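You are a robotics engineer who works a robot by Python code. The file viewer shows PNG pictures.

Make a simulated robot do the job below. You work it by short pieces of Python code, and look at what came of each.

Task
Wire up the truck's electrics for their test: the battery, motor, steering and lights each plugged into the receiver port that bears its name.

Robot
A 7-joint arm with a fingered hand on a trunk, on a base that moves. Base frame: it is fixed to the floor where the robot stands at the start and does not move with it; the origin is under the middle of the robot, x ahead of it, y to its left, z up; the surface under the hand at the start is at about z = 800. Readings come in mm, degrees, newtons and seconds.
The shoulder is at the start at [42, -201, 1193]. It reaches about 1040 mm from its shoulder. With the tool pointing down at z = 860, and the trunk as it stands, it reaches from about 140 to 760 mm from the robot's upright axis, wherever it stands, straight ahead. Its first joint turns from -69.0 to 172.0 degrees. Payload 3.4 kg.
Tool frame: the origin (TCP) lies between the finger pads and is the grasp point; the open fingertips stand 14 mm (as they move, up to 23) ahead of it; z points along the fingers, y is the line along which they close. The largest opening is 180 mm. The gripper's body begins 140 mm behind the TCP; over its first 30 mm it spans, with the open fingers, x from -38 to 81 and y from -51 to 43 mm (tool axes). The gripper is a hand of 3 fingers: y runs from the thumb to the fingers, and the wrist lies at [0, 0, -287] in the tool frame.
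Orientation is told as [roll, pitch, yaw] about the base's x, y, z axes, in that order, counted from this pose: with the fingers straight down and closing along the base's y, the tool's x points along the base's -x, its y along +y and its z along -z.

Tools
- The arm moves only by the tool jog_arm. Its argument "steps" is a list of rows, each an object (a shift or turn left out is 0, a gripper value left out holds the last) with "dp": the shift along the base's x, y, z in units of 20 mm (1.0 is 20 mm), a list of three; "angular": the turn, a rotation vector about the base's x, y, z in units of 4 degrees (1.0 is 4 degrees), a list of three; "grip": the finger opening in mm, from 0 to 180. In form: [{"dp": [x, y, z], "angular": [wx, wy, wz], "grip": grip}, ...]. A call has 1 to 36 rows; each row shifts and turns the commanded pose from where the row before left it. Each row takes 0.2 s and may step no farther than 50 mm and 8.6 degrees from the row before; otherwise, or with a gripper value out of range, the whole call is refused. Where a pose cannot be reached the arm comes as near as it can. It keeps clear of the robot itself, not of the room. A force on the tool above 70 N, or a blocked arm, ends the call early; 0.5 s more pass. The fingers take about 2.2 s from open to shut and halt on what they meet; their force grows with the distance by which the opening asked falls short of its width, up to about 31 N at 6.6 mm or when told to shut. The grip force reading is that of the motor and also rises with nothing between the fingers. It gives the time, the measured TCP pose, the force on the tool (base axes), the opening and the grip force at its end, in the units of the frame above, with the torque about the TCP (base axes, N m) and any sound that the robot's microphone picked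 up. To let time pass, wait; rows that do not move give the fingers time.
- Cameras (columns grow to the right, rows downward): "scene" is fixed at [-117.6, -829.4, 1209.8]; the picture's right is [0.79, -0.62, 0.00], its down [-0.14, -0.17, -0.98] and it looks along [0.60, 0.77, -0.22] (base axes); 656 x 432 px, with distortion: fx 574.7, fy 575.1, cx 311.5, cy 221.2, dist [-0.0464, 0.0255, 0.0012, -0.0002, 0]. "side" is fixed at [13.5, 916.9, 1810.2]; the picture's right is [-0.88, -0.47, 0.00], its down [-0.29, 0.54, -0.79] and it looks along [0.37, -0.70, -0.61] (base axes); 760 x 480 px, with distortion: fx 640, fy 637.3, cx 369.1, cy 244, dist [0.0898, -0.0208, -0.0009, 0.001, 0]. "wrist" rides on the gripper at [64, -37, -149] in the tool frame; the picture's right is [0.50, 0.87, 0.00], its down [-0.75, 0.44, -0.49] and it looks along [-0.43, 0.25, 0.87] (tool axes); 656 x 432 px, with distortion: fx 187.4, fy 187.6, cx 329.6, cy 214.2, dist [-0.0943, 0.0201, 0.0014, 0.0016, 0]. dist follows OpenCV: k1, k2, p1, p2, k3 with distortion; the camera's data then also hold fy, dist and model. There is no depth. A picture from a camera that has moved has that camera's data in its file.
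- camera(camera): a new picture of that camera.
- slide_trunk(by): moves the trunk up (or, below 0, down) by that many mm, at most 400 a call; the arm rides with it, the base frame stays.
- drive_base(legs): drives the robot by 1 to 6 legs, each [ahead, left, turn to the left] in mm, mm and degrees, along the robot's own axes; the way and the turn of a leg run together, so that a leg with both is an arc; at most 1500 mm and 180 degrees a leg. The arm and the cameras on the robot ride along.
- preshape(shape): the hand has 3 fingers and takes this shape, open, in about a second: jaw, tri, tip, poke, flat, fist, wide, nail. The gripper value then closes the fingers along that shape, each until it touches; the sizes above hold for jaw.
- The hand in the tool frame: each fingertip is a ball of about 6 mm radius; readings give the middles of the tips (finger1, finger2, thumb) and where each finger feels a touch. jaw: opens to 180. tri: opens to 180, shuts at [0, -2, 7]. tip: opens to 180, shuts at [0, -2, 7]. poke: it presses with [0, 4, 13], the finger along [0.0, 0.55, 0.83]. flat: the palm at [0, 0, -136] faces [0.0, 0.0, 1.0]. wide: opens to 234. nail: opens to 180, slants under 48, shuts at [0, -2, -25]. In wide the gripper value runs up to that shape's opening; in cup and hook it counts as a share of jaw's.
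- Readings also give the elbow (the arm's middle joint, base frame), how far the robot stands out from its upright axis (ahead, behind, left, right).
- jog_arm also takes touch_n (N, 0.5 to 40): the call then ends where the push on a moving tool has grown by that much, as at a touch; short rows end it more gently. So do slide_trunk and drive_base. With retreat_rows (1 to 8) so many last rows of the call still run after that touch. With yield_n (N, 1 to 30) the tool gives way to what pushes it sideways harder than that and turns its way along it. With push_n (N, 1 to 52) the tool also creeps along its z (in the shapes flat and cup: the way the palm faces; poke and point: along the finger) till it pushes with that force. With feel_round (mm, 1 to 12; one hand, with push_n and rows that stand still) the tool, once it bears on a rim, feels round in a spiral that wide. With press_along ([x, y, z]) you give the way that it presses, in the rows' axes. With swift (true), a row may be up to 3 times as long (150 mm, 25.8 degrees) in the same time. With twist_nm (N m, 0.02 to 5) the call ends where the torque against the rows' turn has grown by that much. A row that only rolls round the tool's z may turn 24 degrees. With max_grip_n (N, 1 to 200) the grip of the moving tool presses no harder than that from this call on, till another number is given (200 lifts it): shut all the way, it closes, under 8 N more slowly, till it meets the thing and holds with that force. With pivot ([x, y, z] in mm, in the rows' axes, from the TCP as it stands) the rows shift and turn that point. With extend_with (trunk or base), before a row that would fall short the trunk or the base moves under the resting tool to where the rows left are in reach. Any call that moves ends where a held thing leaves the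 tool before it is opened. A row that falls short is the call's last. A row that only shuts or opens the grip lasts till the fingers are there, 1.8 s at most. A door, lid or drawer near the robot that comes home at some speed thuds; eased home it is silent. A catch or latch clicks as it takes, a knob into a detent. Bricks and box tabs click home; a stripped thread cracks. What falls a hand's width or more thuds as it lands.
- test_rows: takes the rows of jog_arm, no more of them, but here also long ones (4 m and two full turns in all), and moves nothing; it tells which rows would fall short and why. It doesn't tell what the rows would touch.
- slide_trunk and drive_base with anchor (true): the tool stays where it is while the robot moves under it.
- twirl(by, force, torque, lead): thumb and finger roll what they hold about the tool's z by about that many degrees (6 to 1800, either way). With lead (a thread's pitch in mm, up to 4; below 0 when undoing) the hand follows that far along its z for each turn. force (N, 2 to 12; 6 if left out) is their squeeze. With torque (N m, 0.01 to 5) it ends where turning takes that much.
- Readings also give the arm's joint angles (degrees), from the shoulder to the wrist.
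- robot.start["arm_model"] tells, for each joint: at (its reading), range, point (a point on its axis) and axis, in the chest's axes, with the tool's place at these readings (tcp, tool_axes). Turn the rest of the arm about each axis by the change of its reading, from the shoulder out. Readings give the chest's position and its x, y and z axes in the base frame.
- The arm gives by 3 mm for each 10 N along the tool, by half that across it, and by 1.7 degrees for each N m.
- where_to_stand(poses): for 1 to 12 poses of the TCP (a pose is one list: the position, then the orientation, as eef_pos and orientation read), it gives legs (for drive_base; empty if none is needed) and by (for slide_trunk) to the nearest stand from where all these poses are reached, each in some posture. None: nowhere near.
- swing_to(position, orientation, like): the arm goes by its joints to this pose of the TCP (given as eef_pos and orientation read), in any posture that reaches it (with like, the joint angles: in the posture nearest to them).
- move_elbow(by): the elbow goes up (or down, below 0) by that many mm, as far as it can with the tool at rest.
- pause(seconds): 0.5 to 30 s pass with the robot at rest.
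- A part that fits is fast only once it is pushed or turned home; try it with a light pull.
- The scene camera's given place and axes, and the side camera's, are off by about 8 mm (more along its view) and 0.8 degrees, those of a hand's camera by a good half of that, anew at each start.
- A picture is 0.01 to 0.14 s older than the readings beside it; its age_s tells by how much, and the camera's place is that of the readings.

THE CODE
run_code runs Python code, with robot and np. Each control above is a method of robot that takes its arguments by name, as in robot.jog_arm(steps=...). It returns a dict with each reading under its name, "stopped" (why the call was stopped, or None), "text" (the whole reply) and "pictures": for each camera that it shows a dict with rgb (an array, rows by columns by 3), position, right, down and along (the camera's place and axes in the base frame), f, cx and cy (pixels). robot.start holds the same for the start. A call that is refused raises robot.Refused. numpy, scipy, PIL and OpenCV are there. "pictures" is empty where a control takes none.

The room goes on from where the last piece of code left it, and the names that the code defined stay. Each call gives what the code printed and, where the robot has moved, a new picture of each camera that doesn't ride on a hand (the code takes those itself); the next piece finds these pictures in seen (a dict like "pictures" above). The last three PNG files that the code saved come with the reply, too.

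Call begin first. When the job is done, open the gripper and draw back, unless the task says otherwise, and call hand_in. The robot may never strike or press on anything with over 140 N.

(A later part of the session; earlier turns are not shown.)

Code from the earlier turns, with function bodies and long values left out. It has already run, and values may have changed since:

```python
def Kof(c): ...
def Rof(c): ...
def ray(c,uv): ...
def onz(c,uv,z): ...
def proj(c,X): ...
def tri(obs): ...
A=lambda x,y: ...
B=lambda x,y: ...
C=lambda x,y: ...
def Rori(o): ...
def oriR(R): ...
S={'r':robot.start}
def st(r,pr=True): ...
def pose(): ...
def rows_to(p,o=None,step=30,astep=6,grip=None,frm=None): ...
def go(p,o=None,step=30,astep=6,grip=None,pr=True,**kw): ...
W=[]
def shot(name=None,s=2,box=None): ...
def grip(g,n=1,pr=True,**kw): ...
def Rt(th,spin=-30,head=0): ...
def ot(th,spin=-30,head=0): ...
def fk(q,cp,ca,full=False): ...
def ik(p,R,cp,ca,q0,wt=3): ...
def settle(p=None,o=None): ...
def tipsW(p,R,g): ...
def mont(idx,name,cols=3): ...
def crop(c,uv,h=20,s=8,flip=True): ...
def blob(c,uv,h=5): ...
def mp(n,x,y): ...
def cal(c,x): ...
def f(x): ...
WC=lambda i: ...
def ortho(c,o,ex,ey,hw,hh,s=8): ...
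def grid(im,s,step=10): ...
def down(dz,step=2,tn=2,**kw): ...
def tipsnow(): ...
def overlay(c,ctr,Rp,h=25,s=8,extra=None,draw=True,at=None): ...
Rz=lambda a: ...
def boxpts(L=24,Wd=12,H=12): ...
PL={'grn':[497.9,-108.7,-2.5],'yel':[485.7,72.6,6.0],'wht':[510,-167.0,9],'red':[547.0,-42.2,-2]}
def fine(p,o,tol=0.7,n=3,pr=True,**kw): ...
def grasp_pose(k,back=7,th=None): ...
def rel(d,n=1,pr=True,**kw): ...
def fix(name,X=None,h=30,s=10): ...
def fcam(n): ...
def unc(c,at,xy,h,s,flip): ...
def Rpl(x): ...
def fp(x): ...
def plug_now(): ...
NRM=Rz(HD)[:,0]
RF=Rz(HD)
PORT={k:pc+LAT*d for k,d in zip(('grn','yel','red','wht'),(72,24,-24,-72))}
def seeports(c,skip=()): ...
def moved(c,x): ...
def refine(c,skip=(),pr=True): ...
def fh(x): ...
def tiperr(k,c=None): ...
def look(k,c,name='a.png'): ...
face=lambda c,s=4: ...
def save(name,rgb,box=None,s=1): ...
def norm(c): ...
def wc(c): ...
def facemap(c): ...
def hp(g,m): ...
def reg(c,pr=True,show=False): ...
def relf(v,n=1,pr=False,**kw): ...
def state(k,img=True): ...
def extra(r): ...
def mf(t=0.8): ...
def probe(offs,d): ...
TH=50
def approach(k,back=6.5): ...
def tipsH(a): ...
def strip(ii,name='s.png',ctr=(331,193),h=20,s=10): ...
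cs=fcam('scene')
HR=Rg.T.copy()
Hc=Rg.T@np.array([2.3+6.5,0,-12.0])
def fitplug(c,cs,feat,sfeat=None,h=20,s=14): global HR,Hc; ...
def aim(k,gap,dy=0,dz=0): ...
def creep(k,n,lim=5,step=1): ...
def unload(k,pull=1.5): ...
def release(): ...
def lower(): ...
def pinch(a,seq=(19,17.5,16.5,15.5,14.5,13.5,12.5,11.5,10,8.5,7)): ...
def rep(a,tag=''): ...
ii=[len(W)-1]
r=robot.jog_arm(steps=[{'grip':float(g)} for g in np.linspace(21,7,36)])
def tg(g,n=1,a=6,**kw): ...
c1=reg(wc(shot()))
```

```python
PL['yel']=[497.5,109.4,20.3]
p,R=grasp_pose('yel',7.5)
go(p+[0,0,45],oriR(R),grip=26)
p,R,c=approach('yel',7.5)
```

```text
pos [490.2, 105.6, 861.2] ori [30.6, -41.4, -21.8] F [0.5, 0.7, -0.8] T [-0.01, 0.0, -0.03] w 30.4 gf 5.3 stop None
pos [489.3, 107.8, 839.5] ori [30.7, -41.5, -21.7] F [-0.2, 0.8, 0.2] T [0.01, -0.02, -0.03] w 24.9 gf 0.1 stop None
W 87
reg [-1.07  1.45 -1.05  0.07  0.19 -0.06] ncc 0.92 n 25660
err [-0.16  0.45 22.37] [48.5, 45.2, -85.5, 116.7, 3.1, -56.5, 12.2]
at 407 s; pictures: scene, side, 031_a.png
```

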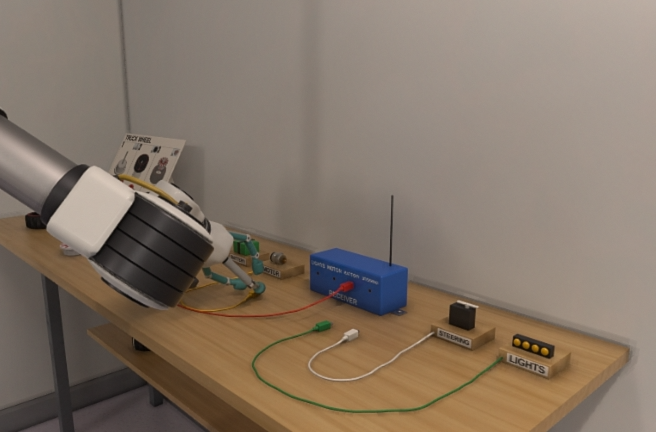

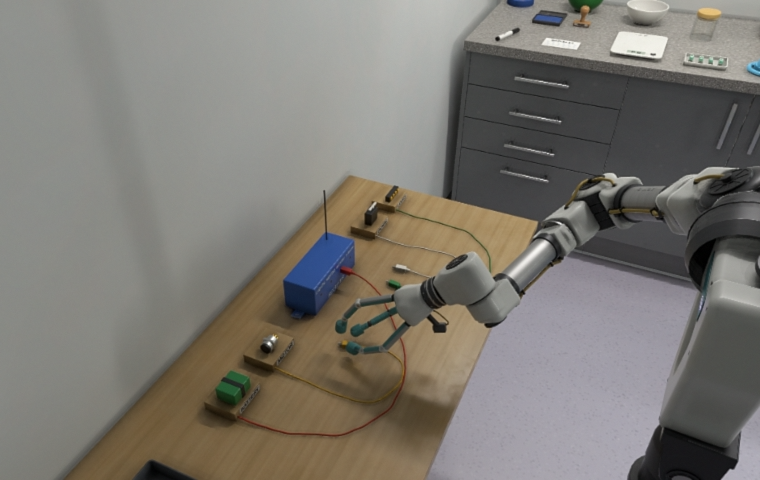

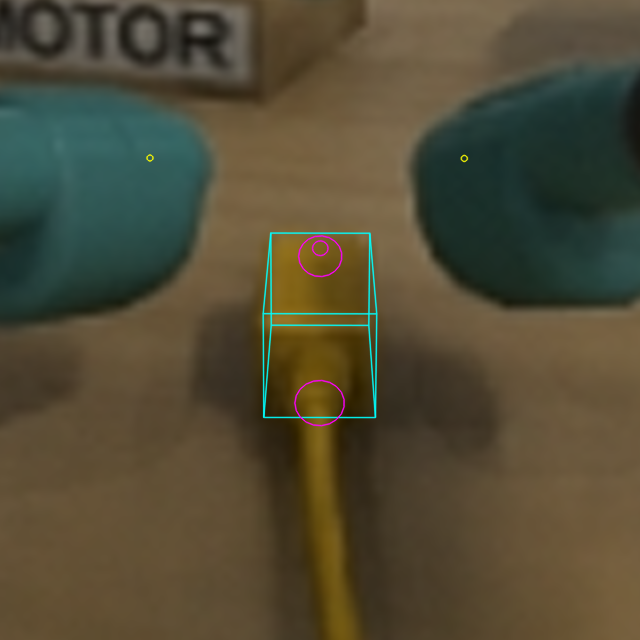

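```python
def steps(seq,a,wait=.5):
    for g in seq:
        t0=S['r']['time_s']; r=grip(g,2,pr=False); dt=r['time_s']-t0; g1=r['grasp_force']; w1=r['width']
        F=mf(wait); r=S['r']; T=np.array(r['fingertips'])
        print(g,'dt %.1f'%dt,'gf',g1,r['grasp_force'],'w',w1,r['width'],''.join('x' if x is not None else '-' for x in r.get('touch',[])),'r',np.linalg.norm(T[:,:2],axis=1),'z',T[:,2])
        if r.get('touch') and r['touch'][1] is not None: return False
    return True
rel([0.3,-0.9,0]); lower()
shot(); ii=[len(W)-1]
ok=steps([19,16,15.5,15,14.5,14,13.5,13,12.5,12,11.5,11,10.5,10,9.5,9,8.5,8,7.5,7],20.3)
shot(); ii.append(len(W)-1); strip(ii)
```

```text
pos [489.3, 107.8, 839.5] ori [30.7, -41.5, -21.7] F [-0.3, -0.6, 0.0] T [0.02, 0.01, 0.01] w 24.9 gf 0.0 stop None
g 22 w 22.7 gf 0.0 [[14.4, 8.0, 6.6], [-13.7, 7.9, 6.8], [-0.4, -16.4, 6.8]] None
pos [490.0, 106.1, 828.6] ori [30.7, -41.5, -21.7] F [0.3, 0.3, -0.1] T [0.01, 0.0, 0.02] w 22.6 gf 0.0 stop None
pos [489.5, 105.8, 818.5] ori [30.6, -41.5, -21.7] F [0.6, -0.3, 1.3] T [-0.04, 0.05, 0.01] w 21.3 gf 0.0 stop stopped in row 11: the force on the tool changed by as much as was asked; the commanded pose now lies on the row's line, as far along as the tool got
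[None, None, [3.5, -18.2, 15.3]] [[15.0, 8.8, 8.3], [-14.7, 9.7, 6.7], [-0.4, -16.4, 6.8]]
[0.01 0.1  1.65]
pos [489.5, 106.0, 818.7] ori [30.6, -41.5, -21.7] F [-0.8, 1.3, 1.2] T [-0.01, 0.0, 0.0] w 21.4 gf 0.1 stop None
[-0.12  0.46  0.8 ]
W 88
19 dt 1.0 gf 0.0 0.1 w 20.1 17.6  r [16.24 15.99 15.91] z [8.5 8.6 7.4]
16 dt 0.6 gf 0.0 0.0 w 13.8 13.7  r [14.96 13.88 13.9 ] z [8.2 7.8 7.4]
15.5 dt 0.5 gf 0.0 0.1 w 13.7 13.7  r [14.96 13.88 13.9 ] z [8.2 7.8 7.4]
15 dt 0.6 gf 0.1 0.0 w 13.7 13.7  r [14.96 13.88 13.9 ] z [8.2 7.8 7.4]
14.5 dt 0.5 gf 0.0 0.0 w 13.7 13.7  r [14.96 13.88 13.9 ] z [8.2 7.8 7.4]
14 dt 0.6 gf 0.1 0.1 w 13.7 13.7  r [13.67 13.26 13.9 ] z [8.6 7.1 7.4]
13.5 dt 0.5 gf 0.1 0.1 w 13.7 13.7  r [13.67 13.26 13.9 ] z [8.6 7.1 7.4]
13 dt 0.8 gf 0.2 0.2 w 14.6 14.0 x-x r [13.15 12.43 13.31] z [6.7 6.9 6.6]
12.5 dt 0.6 gf 0.0 0.0 w 12.1 11.8 x-x r [12.76 12.43 12.91] z [7.6 6.9 7.9]
12 dt 0.6 gf 0.0 0.0 w 12.5 12.8 x-x r [13.12 12.43 13.51] z [7.2 6.9 6.8]
11.5 dt 0.6 gf 0.1 0.1 w 12.0 12.0 x-x r [12.62 12.44 13.51] z [6.7 6.5 6.8]
11 dt 0.8 gf 0.1 0.1 w 12.0 12.1 x-x r [12.62 12.44 13.51] z [6.7 6.5 6.8]
10.5 dt 1.0 gf 0.0 0.1 w 9.5 11.3 x-x r [13.74 11.9  11.8 ] z [7.5 6.8 6.6]
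10 dt 0.9 gf 0.0 0.1 w 10.7 11.0 x-x r [11.47 11.9  11.5 ] z [6.8 6.8 6.4]
9.5 dt 1.0 gf 0.0 0.0 w 9.4 10.4 x-x r [12.29 11.9  11.61] z [7.7 6.8 7.1]
9 dt 0.7 gf 0.0 0.0 w 10.4 9.8 x-x r [12.66 11.9  12.3 ] z [7.7 6.8 7.2]
8.5 dt 0.8 gf 0.1 0.1 w 9.5 9.5 x-x r [12.44 10.29 12.3 ] z [8.  7.  7.2]
8 dt 1.0 gf 0.1 0.2 w 9.4 9.7 x-x r [12.44 10.29 10.81] z [8.  7.  6.6]
7.5 dt 0.4 gf 0.0 0.1 w 6.9 8.5 x-x r [12.44 10.29 11.  ] z [8. 7. 8.]
7 dt 1.1 gf 0.1 0.0 w 7.5 7.5 x-x r [12.44 10.29 11.4 ] z [8.  7.  8.3]
W 89
at 439 s; pictures: scene, side, 032_s.png
```

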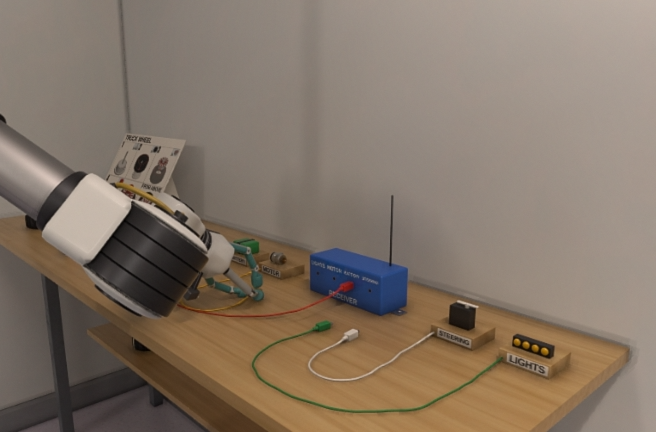

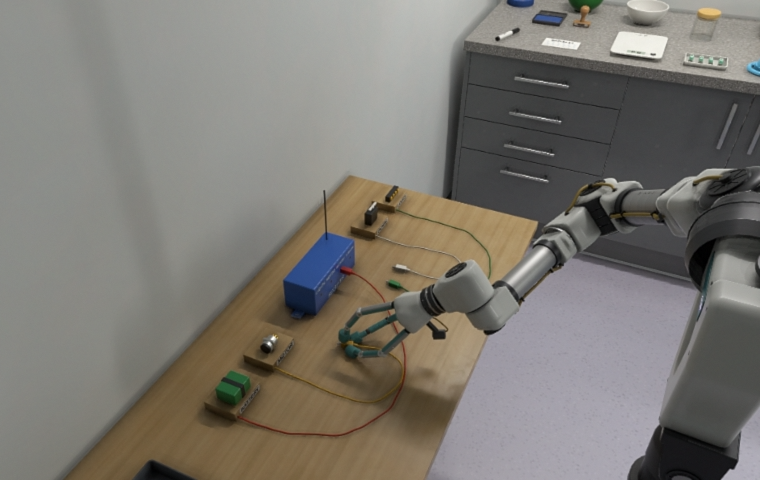

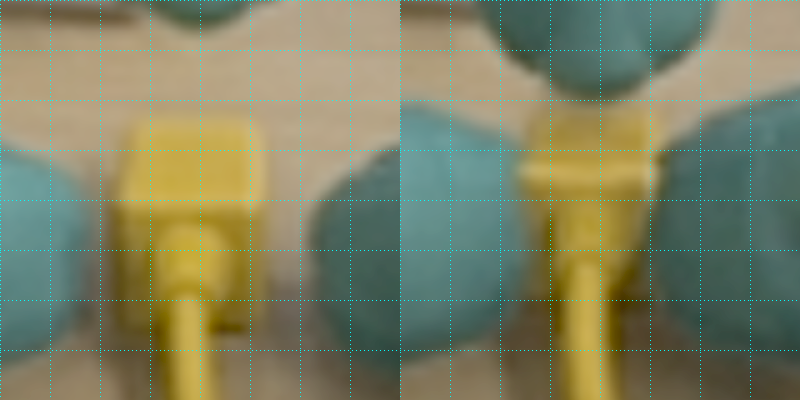

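```python
def present(pp,hd=-20,pitch=0):
    global Hc,HR,c,cs
    rel([0,0,24],8); 
    go(pp,ot(TH,-30,hd),step=10,astep=3); settle()
    ii=[]
    for j in range(2): mf(.8); shot(); ii.append(len(W)-1)
    print(S['r'].get('touch'),S['r']['grasp_force'])
    c=reg(wc(W[-1])); cs=fcam('scene')
    Rg=Rt(TH,-30,0); HR=Rg.T@Rpl([0,pitch,0]); Hc=Rg.T@np.array([9.5,0,-12.5])
    show()
def show():
    a=(c['tcp']+c['R']@Hc,c['R']@HR)
    save('b.png',np.vstack([np.hstack([overlay(c,*a,20,14,draw=d),overlay(cs,*a,20,14,draw=d)[::-1,::-1]]) for d in(False,True)]))
present([510,0,860],-20,4)
```

```text
pos [489.0, 105.9, 842.8] ori [30.7, -41.5, -21.9] F [1.4, 0.1, 0.3] T [-0.01, 0.02, 0.0] w 7.8 gf 0.0 stop None
pos [511.4, 0.1, 859.9] ori [31.0, -41.7, -61.7] F [0.5, -0.2, -0.2] T [0.02, -0.02, 0.01] w 7.6 gf 0.1 stop None
W 90
W 91
[[9.0, 2.9, 6.8], None, [2.9, -8.0, 8.0]] 0.1
reg [-0.51  1.17 -0.34  0.27  0.05  0.06] ncc 0.89 n 18490
at 447 s; pictures: scene, side, 033_b.png
```

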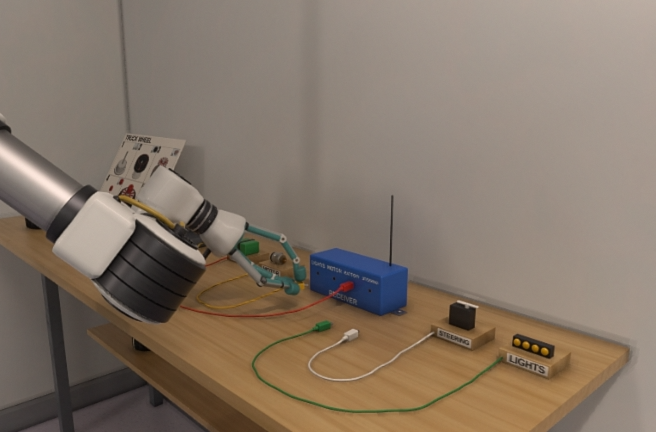

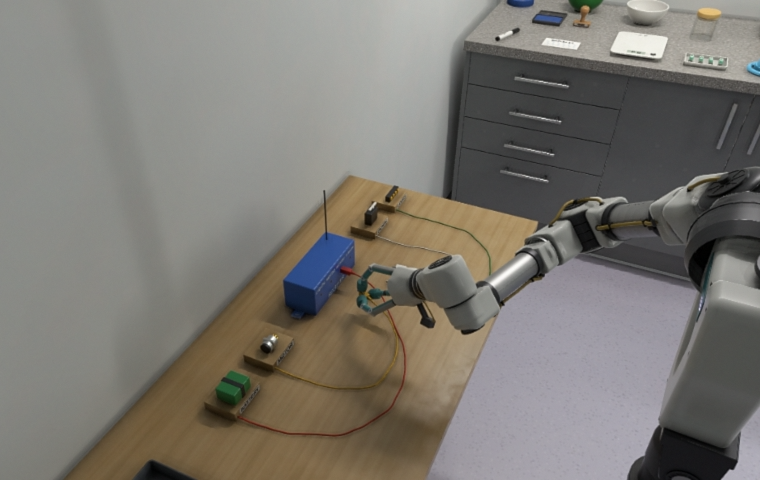

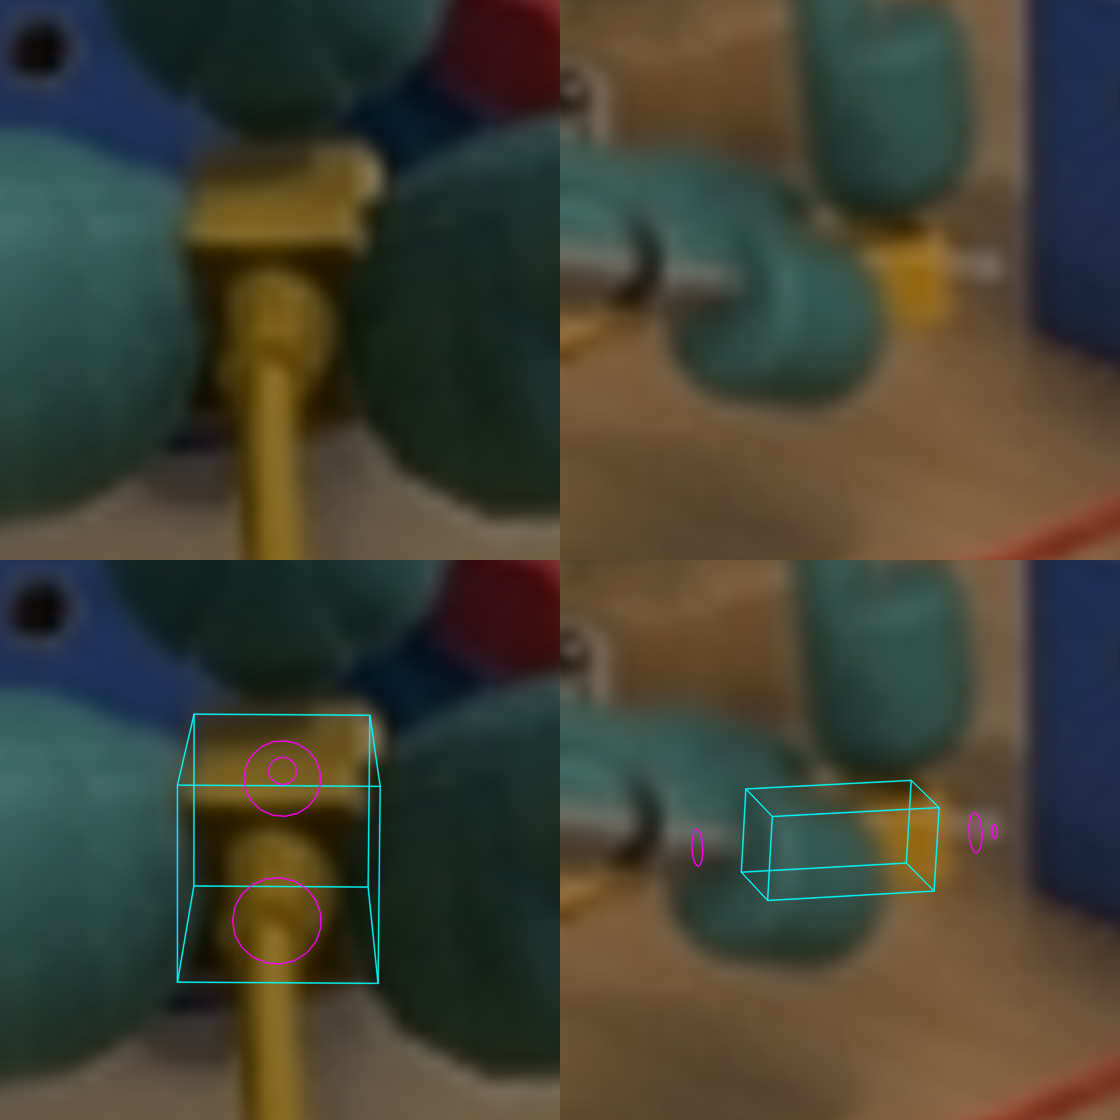

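```python
fitplug(c,cs,[([11.6,0,5.8],(290,149),(1,1)),([-11.8,0,5.6],(274,238),(.7,.7)),([-11.8,5.7,-5.7],(178,424),(.5,.7)),([-11.8,-5.7,-5.7],(364,428),(.5,.7)),([-20,0,0],(272,366),(.8,.4))],
 [([22,0,0],(443,266),(1,1.2)),([12,0,0],(384,272),(.7,.7))])
def lineup(k):
    p,R=aim(k,8); print(p,oriR(R))
    go(p-NRM*40+[0,0,3],oriR(R),step=8,astep=3); go(p-NRM*10,oriR(R),step=8); fine(p,oriR(R),tol=2)
    c=state(k); print(S['r']['joint angles'],S['r']['elbow']); return c
c=lineup('yel')
```

```text
d [-0.81  0.32  1.74  0.75 -3.16 -1.52] res [ 0.06 -0.05 -0.13 -0.19 -0.06  0.24 -0.11  0.19  0.14 -0.22  0.18  0.01 -0.38  0.05]
in hand [ 11.39  -0.13 -12.96] [-1.54  0.85  0.69]
[568.72 -12.47 856.66] [ 31.55 -42.2  -37.74]
pos [527.7, -15.7, 859.6] ori [31.2, -42.3, -37.8] F [-0.9, 0.4, 0.0] T [0.02, -0.03, 0.02] w 8.2 gf 0.0 stop None
pos [558.4, -11.4, 857.8] ori [31.7, -42.1, -37.5] F [0.1, 0.0, 0.0] T [0.03, 0.03, 0.03] w 8.2 gf 0.1 stop None
pos [569.3, -12.0, 856.3] ori [31.7, -42.2, -38.1] F [-0.4, -0.7, -1.0] T [0.0, -0.02, 0.03] w 8.2 gf 0.1 stop None
W 92
tip [-7.   -0.17 -0.72] F [ 0.08 -0.04  0.21] gf 0.1 w 8.2 [[9.0, 4.8, 7.1], [-9.1, 4.8, 7.0], [-0.2, -12.9, 8.2]]
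[49.4, 48.1, -78.5, 108.4, 6.9, -57.2, 16.1] [110.6, -299.1, 1074.6]
at 452 s; pictures: scene, side, 034_a.png
```

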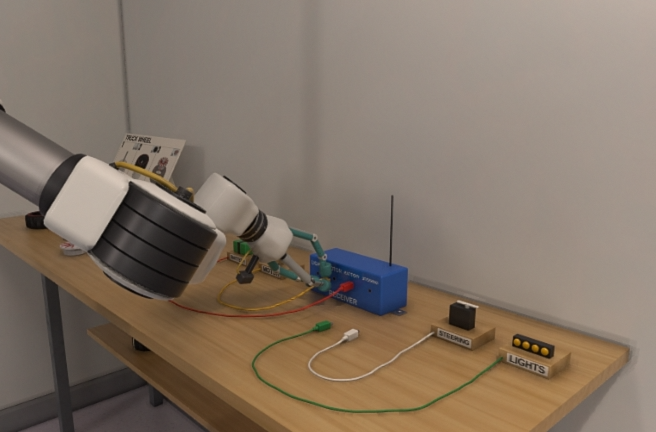

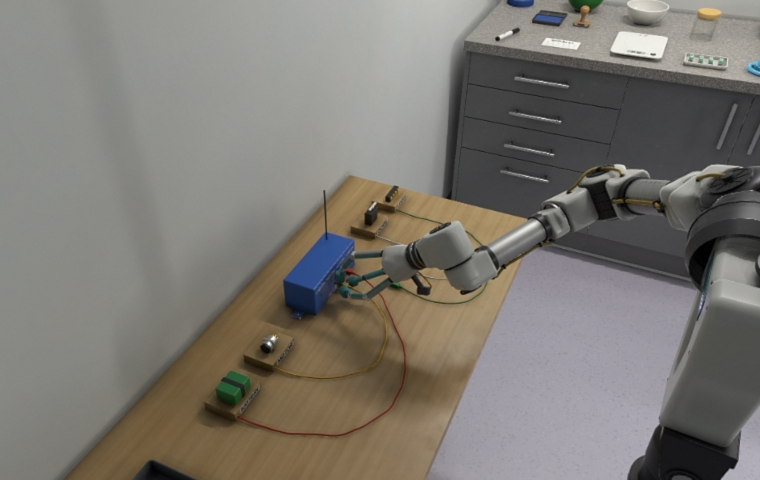

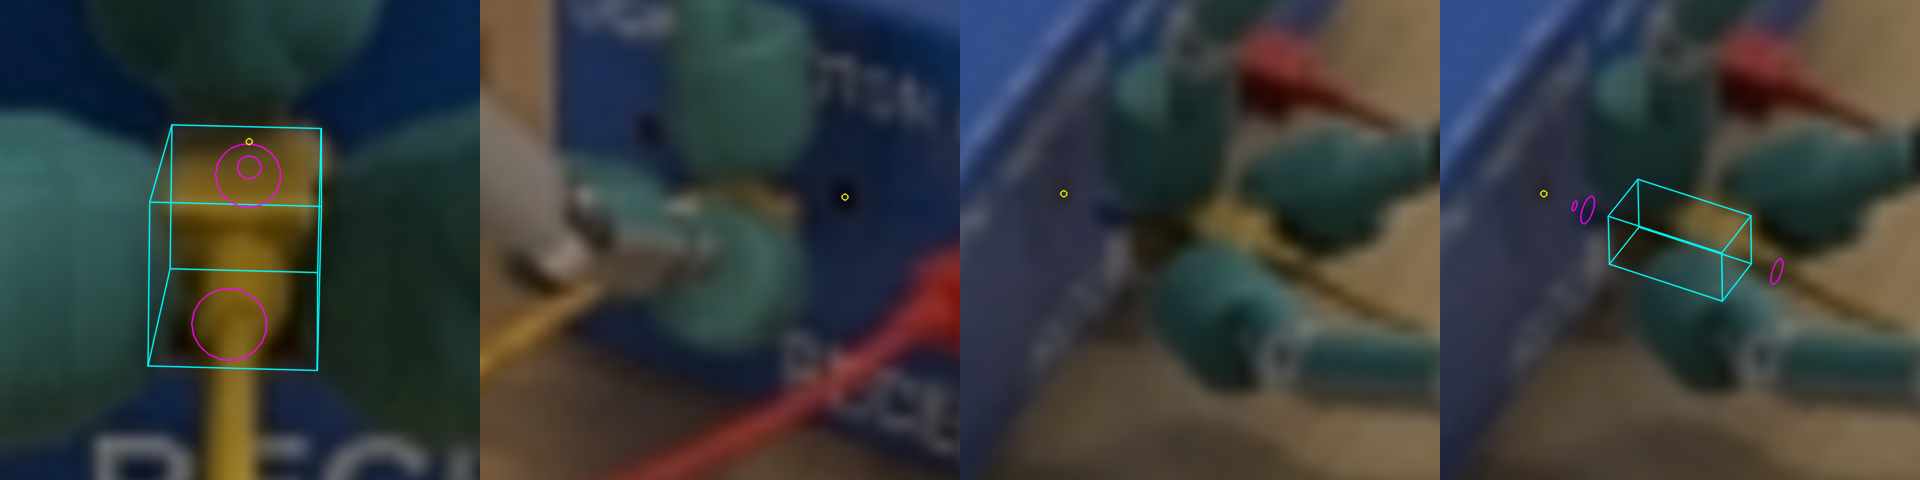

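```python
relf([0,.3,.6]); relf([5,0,0],4)
c=creep('yel',9,lim=5)
```

```text
W 93
tip [-2.13  0.24 -0.6 ] F [-0.09 -0.14  0.17] gf 0.0 [True, False, True] [] []
W 94
tip [-0.47 -0.01 -0.  ] F [ 0.01 -0.17  0.14] gf 0.1 [True, False, True] [] []
W 95
tip [-0.33 -0.26 -0.6 ] F [-0.05 -0.21 -0.2 ] gf 0.1 [True, False, True] [] []
W 96
tip [ 0.91 -0.36  0.08] F [-1.02  0.42  0.12] gf 0.0 [True, False, True] [] []
W 97
tip [ 1.87 -0.46 -0.11] F [-1.77  0.44  0.17] gf 0.1 [True, False, True] [] []
W 98
tip [ 1.87 -0.48 -0.14] F [-2.31  0.19 -0.32] gf 0.1 [True, False, True] [] []
W 99
tip [ 2.79 -0.77 -0.72] F [-3.08  0.72  0.07] gf 0.0 [True, False, True] [] []
W 100
tip [ 4.   -0.94 -0.21] F [-4.39  0.49  0.37] gf 0.1 [True, False, True] [] []
W 101
tip [ 4.28 -0.7  -0.44] F [-5.29  0.64  0.34] gf 0.1 [True, False, True] [] []
at 465 s; pictures: scene, side, 035_s.png
```

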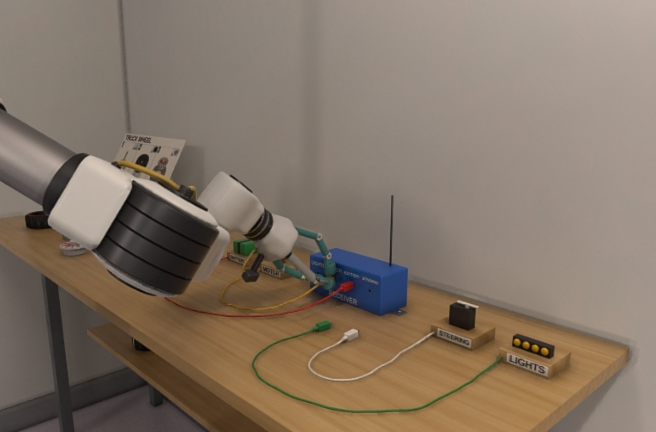

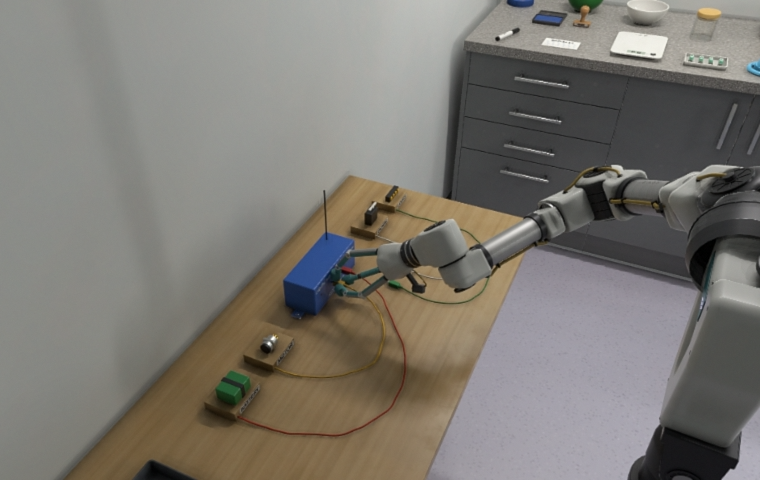

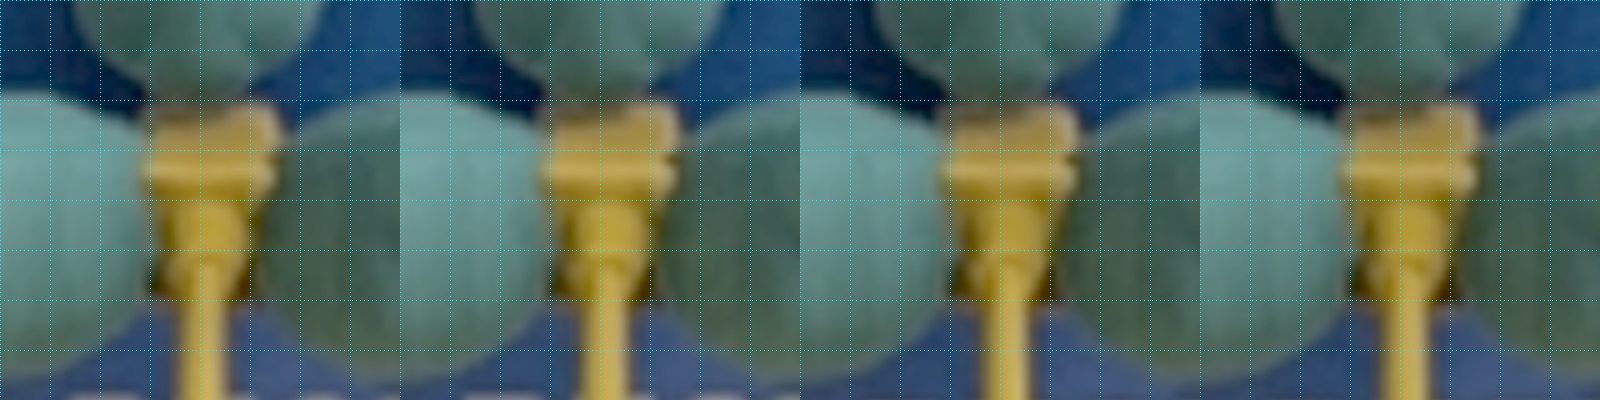

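```python
relf([0,.3,0])
c=creep('yel',14,lim=15)
```

```text
W 102
tip [ 4.83 -0.75 -0.62] F [-6.52  0.8   0.64] gf 0.0 [True, False, True] [] []
W 103
tip [ 5.39 -0.41 -0.85] F [-7.67 -0.01  0.88] gf 0.0 [True, False, True] [] []
W 104
tip [ 5.57 -0.55 -0.05] F [-7.57  0.38  0.46] gf 0.1 [True, False, True] [] []
W 105
tip [ 6.47 -0.47 -0.4 ] F [-9.72  0.34  0.57] gf 0.0 [True, False, True] [] []
W 106
tip [ 6.79 -0.46 -0.48] F [-10.42   0.34   0.67] gf 0.2 [True, False, True] [] []
W 107
tip [ 9.16 -0.7  -0.24] F [-7.71  1.1   0.57] gf 0.1 [True, False, True] [] ['heard: snap']
W 108
tip [10.36 -0.57 -0.11] F [-8.21  0.6   0.39] gf 0.1 [True, False, True] [] []
W 109
tip [10.36 -0.57 -0.1 ] F [-7.97  0.7   0.52] gf 0.1 [True, False, True] [] []
W 110
tip [10.76 -0.34 -0.42] F [-10.05   0.7    0.38] gf 0.0 [True, False, True] [] []
W 111
tip [11.03 -0.31 -0.34] F [-12.32   1.19   1.27] gf 0.1 [True, False, True] [] []
W 112
tip [11.46 -0.08 -0.45] F [-15.22   0.92   2.04] gf 0.0 [True, False, True] [] []
at 478 s; pictures: scene, side, 036_s.png
```

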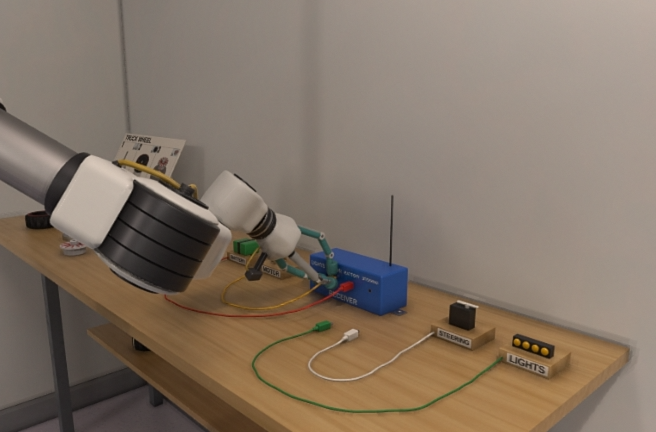

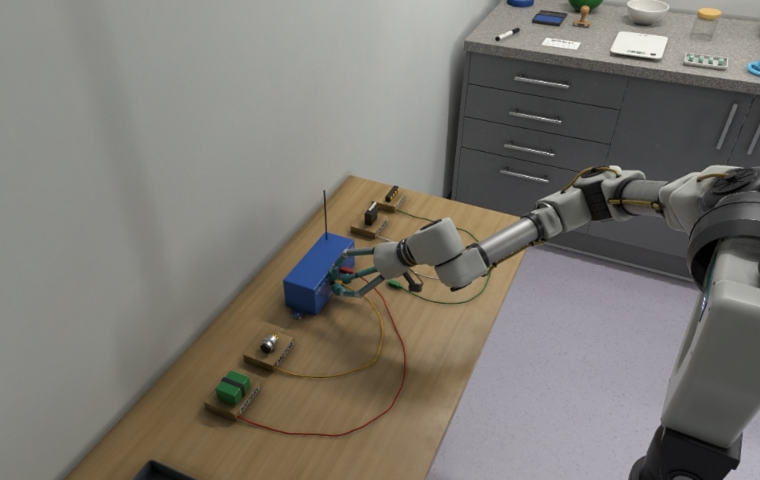

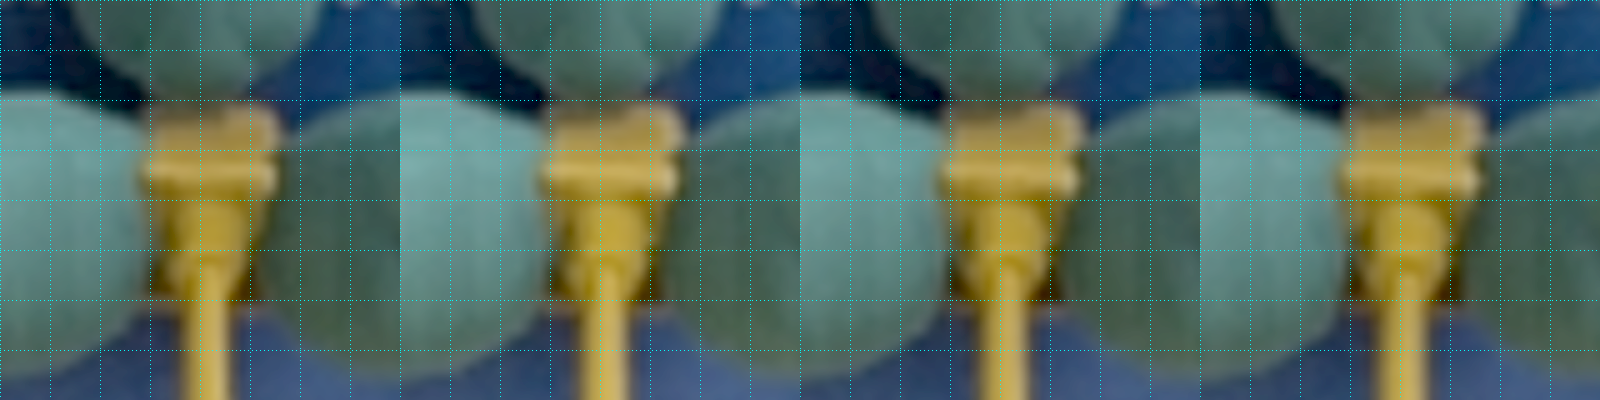

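```python
def finish(k):
    unload(k)
    for j in range(8):
        relf([1,0,0],2); F=mf(.5)
        if F[0]<-10: break
    c=reg(wc(shot()),pr=False); print('home',F,tiperr(k,c))
    for j in range(8):
        relf([-1,0,0],2); F=mf(.5)
        if F[0]>-3.5: break
    print(F); release()
def check(keys,pp,name='a.png'):
    go(pp,ot(35,-30,3),grip=100); settle(); c=reg(wc(shot())); cs=fcam('scene'); cd=fcam('side')
    save(name,np.vstack([np.hstack([overlay(cc,PORT[k]-12*NRM,RF,22,10,draw=d)[::sg,::sg] for cc,d,sg in((c,False,1),(c,True,1),(cs,True,-1),(cd,True,-1))]) for k in keys]))
finish('yel')
check(['yel','red'],[525,-25,890])
```

```text
W 113
pull [3.04 0.98 0.92] tip [ 9.28 -0.4  -0.66]
rest [-1.98  1.98  0.07]
W 114
home [-12.05   1.57   1.77] [11.03 -0.47 -0.47]
[-1.31  1.74  0.37]
g 17 w 16.6 gf 0.1 [[9.0, 4.5, 5.7], [-12.9, 7.0, 6.9], [0.2, -12.5, 4.9]] None
[ 1.68  1.88 -0.76]
[-0.2, -0.6, 0.5] None
[-0.1, 0.3, -0.5]
pos [524.5, -24.3, 888.7] ori [19.3, -30.0, -32.1] F [0.2, -0.7, -0.4] T [-0.03, -0.02, -0.01] w 99.5 gf 0.1 stop None
W 115
reg [ 0.11 -0.03 -0.28  0.22 -0.16 -0.19] ncc 0.91 n 43337
at 510 s; pictures: scene, side, 037_a.png
```

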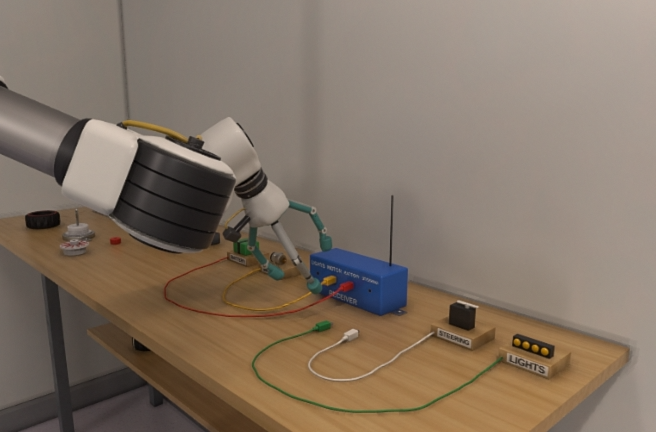

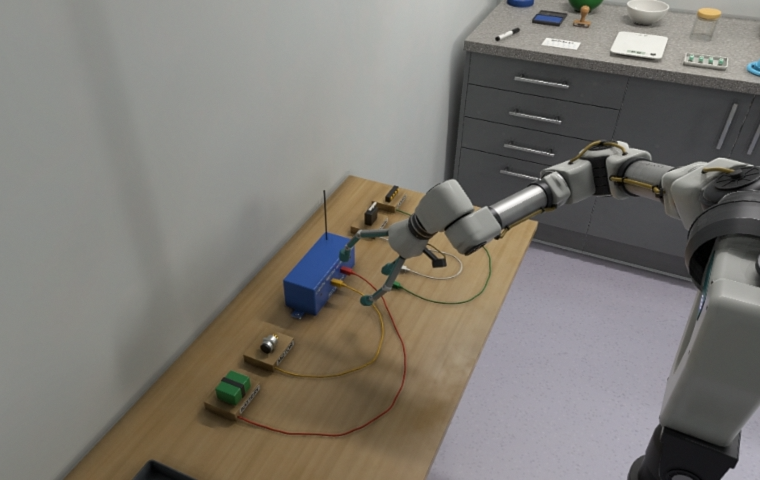

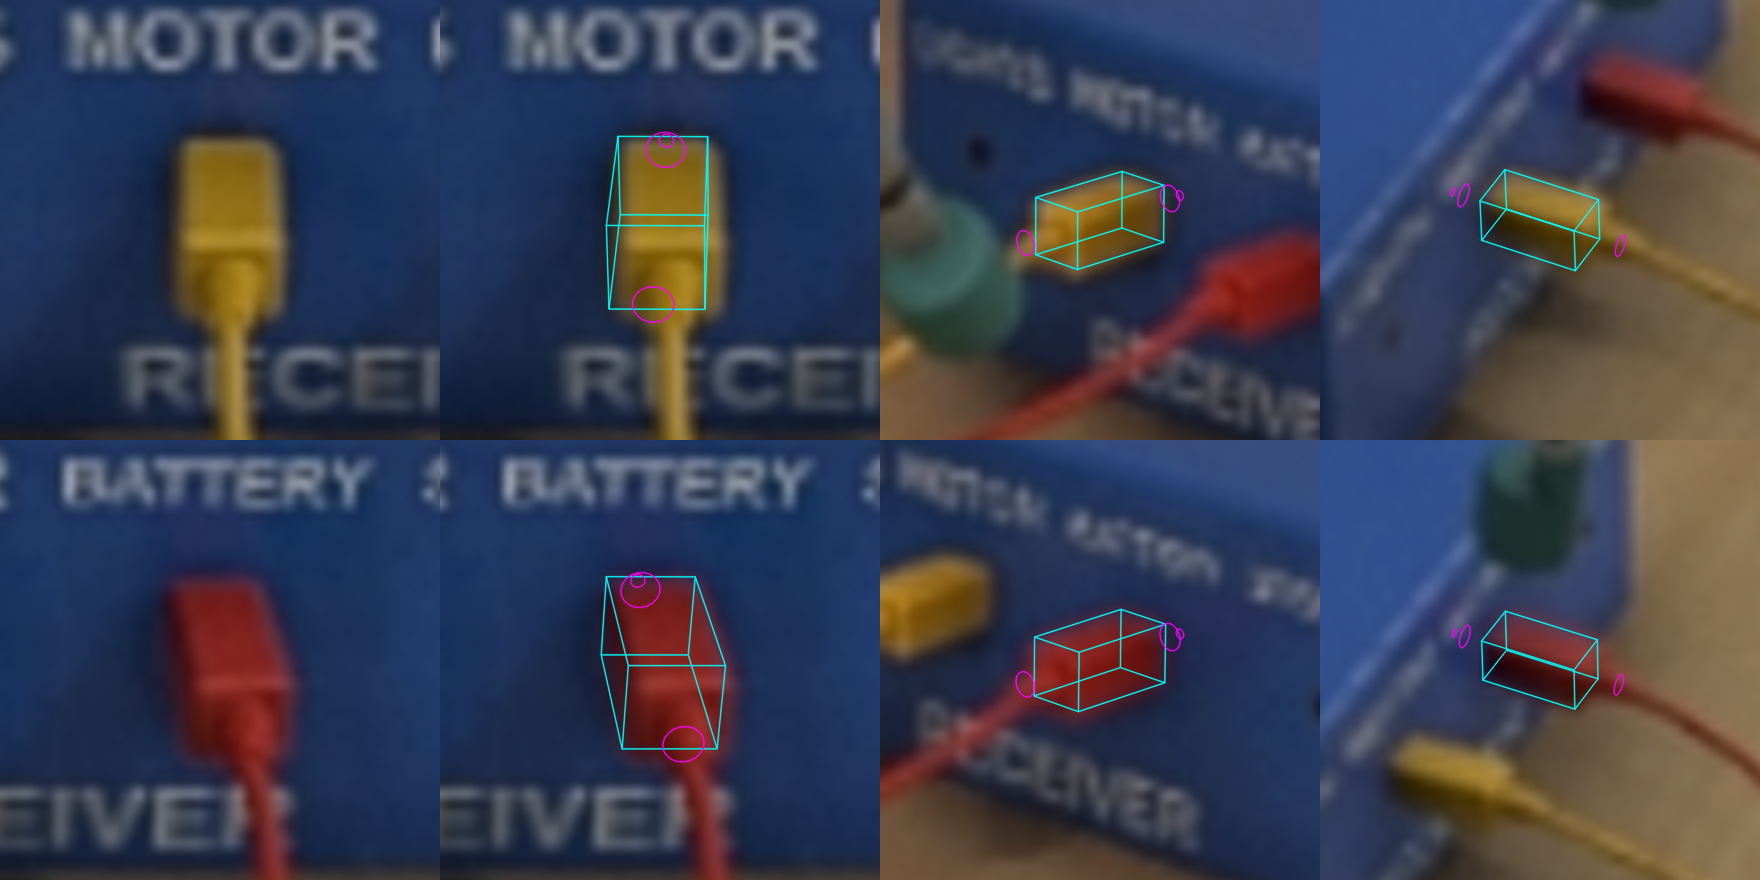

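```python
PL['grn']=[497.5,-108.6,-2.5]
p,R=grasp_pose('grn',7.5)
go([490,-108,885],ot(40,-30,0),grip=26); go(p+[0,0,45],oriR(R))
p,R,c=approach('grn',7.5)
```

```text
pos [487.5, -108.3, 884.2] ori [22.7, -34.0, -37.0] F [0.5, 0.1, 0.4] T [-0.02, 0.04, 0.02] w 23.8 gf 0.1 stop None
pos [490.5, -108.9, 863.1] ori [30.8, -41.5, -44.2] F [0.0, -0.7, 0.2] T [0.03, 0.01, 0.02] w 24.1 gf 0.0 stop None
pos [489.0, -107.1, 839.0] ori [30.8, -41.3, -44.7] F [-0.1, -0.4, 0.2] T [0.01, -0.02, 0.01] w 24.1 gf 0.1 stop None
W 116
reg [0.98 0.37 0.17 0.13 0.01 0.04] ncc 0.9 n 26568
err [ 0.37  1.25 21.09] [40.9, 62.0, -77.6, 118.6, -0.1, -58.2, 26.0]
at 514 s; pictures: scene, side, 038_a.png
```

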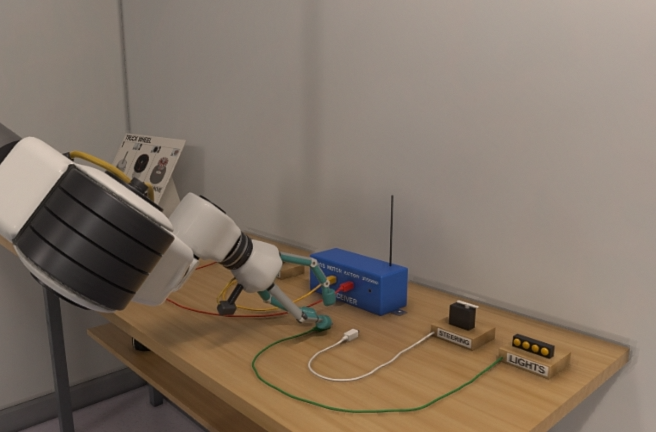

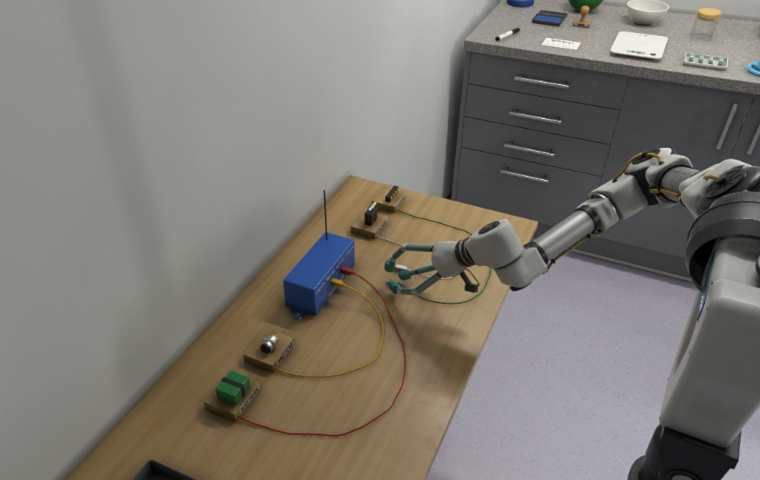

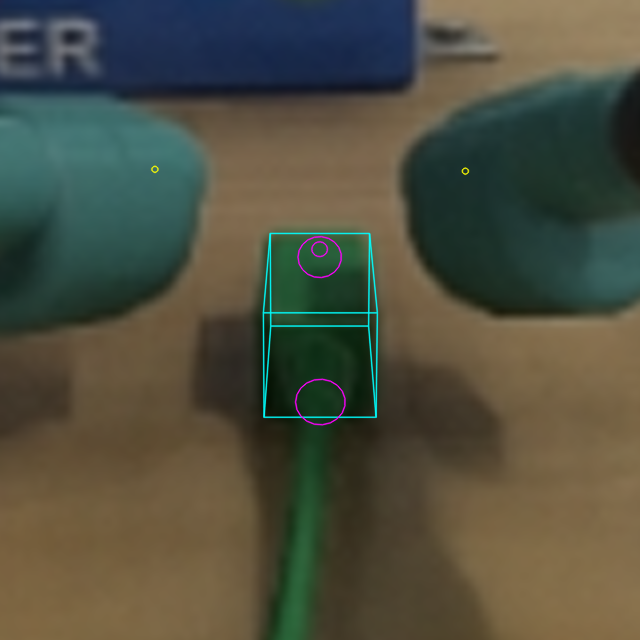

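```python
SEQ=[19,16]+list(np.arange(15.5,6.9,-.5))
rel([0,-0.9,0]); lower()
shot(); ii=[len(W)-1]
ok=steps(SEQ,-2.5)
shot(); ii.append(len(W)-1); strip(ii)
```

```text
pos [489.0, -107.2, 839.2] ori [30.8, -41.4, -44.7] F [0.5, -0.4, -0.5] T [0.01, -0.03, -0.01] w 24.1 gf 0.1 stop None
g 22 w 21.0 gf 0.0 [[13.1, 7.9, 7.5], [-13.5, 8.6, 6.8], [0.7, -16.0, 6.9]] None
pos [490.2, -108.7, 826.9] ori [30.8, -41.4, -44.7] F [1.0, 0.3, 0.9] T [0.0, -0.02, 0.01] w 21.4 gf 0.0 stop None
pos [488.7, -109.2, 819.2] ori [30.8, -41.4, -44.7] F [-0.2, 1.1, 1.2] T [0.0, -0.01, 0.0] w 21.9 gf 0.1 stop stopped in row 10: the force on the tool changed by as much as was asked; the commanded pose now lies on the row's line, as far along as the tool got
[None, None, [4.0, -17.6, 13.6]] [[15.5, 8.3, 7.2], [-15.0, 8.2, 6.7], [0.0, -16.8, 7.0]]
[-0.22  0.29  1.43]
pos [488.9, -108.1, 821.2] ori [30.8, -41.4, -44.7] F [-0.2, -0.1, 1.6] T [-0.01, 0.02, -0.01] w 21.7 gf 0.0 stop None
[-0.17  0.08  0.6 ]
W 117
19 dt 0.8 gf 0.2 0.1 w 19.2 20.0  r [15.36 16.24 15.81] z [7.4 7.  7.4]
16 dt 0.8 gf 0.1 0.0 w 14.9 15.0  r [14.77 14.36 15.8 ] z [7.9 7.  7.8]
15.5 dt 0.5 gf 0.0 0.0 w 15.0 15.0  r [14.77 14.36 15.8 ] z [7.9 7.  7.8]
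15.0 dt 0.6 gf 0.1 0.0 w 14.3 14.2  r [15.72 13.62 13.3 ] z [8.4 7.2 9. ]
14.5 dt 0.5 gf 0.1 0.1 w 14.2 14.2  r [15.72 13.62 13.3 ] z [8.4 7.2 9. ]
14.0 dt 1.0 gf 0.1 0.1 w 15.7 14.0 x-x r [14.33 13.62 13.31] z [8.2 7.2 7. ]
13.5 dt 0.6 gf 0.0 0.1 w 13.8 15.3 x-x r [14.41 13.62 14.04] z [6.9 7.2 6.9]
13.0 dt 1.2 gf 2.1 8.8 w 12.7 15.2 x-x r [13.54 10.24 13.3 ] z [6.4 6.  7.1]
12.5 dt 1.0 gf 2.7 4.7 w 14.3 14.3 xxx r [12.1   3.19 12.01] z [6.8 4.8 7.1]
W 118
at 533 s; pictures: scene, side, 039_s.png
```

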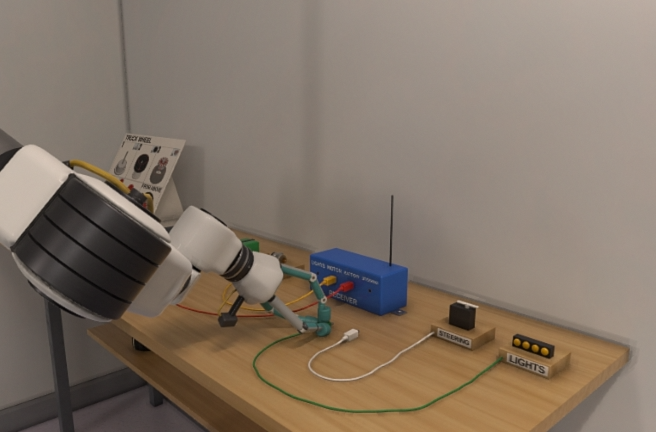

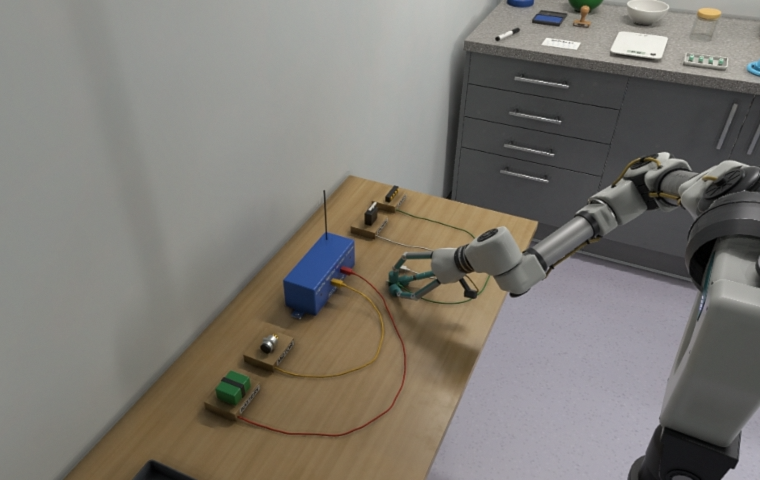

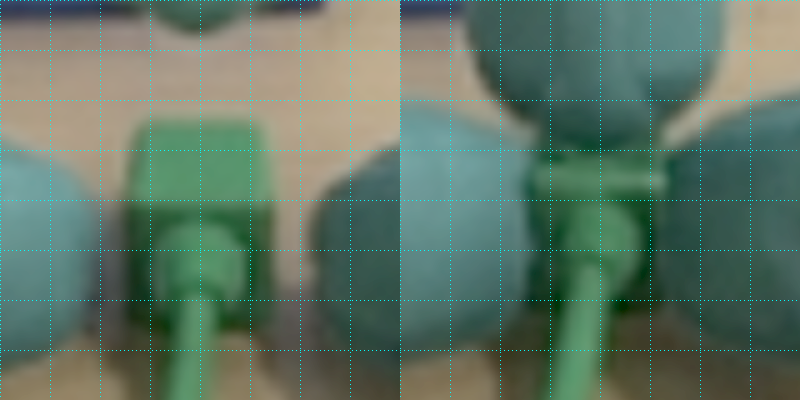

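```python
def steps2(seq):
    for g in seq:
        r=grip(g,2,pr=False); log=[]
        for j in range(4):
            mf(.5); r=S['r']; log.append((r['width'],r['grasp_force']))
            if r['grasp_force']>1.5 or r['width']<g+.8: break
        T=np.array(r['fingertips'])
        print(g,log,''.join('x' if x is not None else '-' for x in r.get('touch',[])),'r',np.linalg.norm(T[:,:2],axis=1))
        if r['grasp_force']>1.5 or (r.get('touch') and r['touch'][1] is not None): return False
    return True
grip(22,3); mf(.5); shot(); ii=[len(W)-1]
ok=steps2(SEQ)
shot(); ii.append(len(W)-1)
if not ok: grip(22,3); mf(.5); shot(); ii.append(len(W)-1)
strip(ii)
```

```text
g 22 w 23.1 gf 0.0 [[14.1, 8.7, 7.1], [-14.1, 8.0, 7.0], [0.5, -17.1, 6.4]] None
W 119
19 [(17.9, 0.1)]  r [15.44 16.36 16.9 ]
16 [(15.4, 0.1)]  r [15.03 13.69 15.31]
15.5 [(15.4, 0.1)]  r [15.03 13.69 15.31]
15.0 [(14.1, 0.0)] x-x r [13.53 13.69 14.2 ]
14.5 [(15.7, 0.0), (15.0, 0.1)] x-x r [13.96 13.69 14.2 ]
14.0 [(13.5, 0.0)] x-x r [14.5  13.31 14.2 ]
13.5 [(12.4, 0.1)] x-x r [14.5  13.31 13.  ]
13.0 [(12.9, 0.1)] x-x r [13.86 13.31 13.22]
12.5 [(13.4, 0.1), (13.4, 0.0), (12.2, 0.1)] x-x r [13.04 13.31 13.22]
12.0 [(11.5, 0.0)] x-x r [11.86 13.31 12.9 ]
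11.5 [(12.7, 7.2)] xxx r [11.52  4.1  11.3 ]
W 120
g 22 w 21.3 gf 0.0 [[14.9, 9.2, 7.1], [-15.8, 7.3, 6.7], [0.1, -17.3, 7.7]] None
W 121
at 552 s; pictures: scene, side, 040_s.png
```

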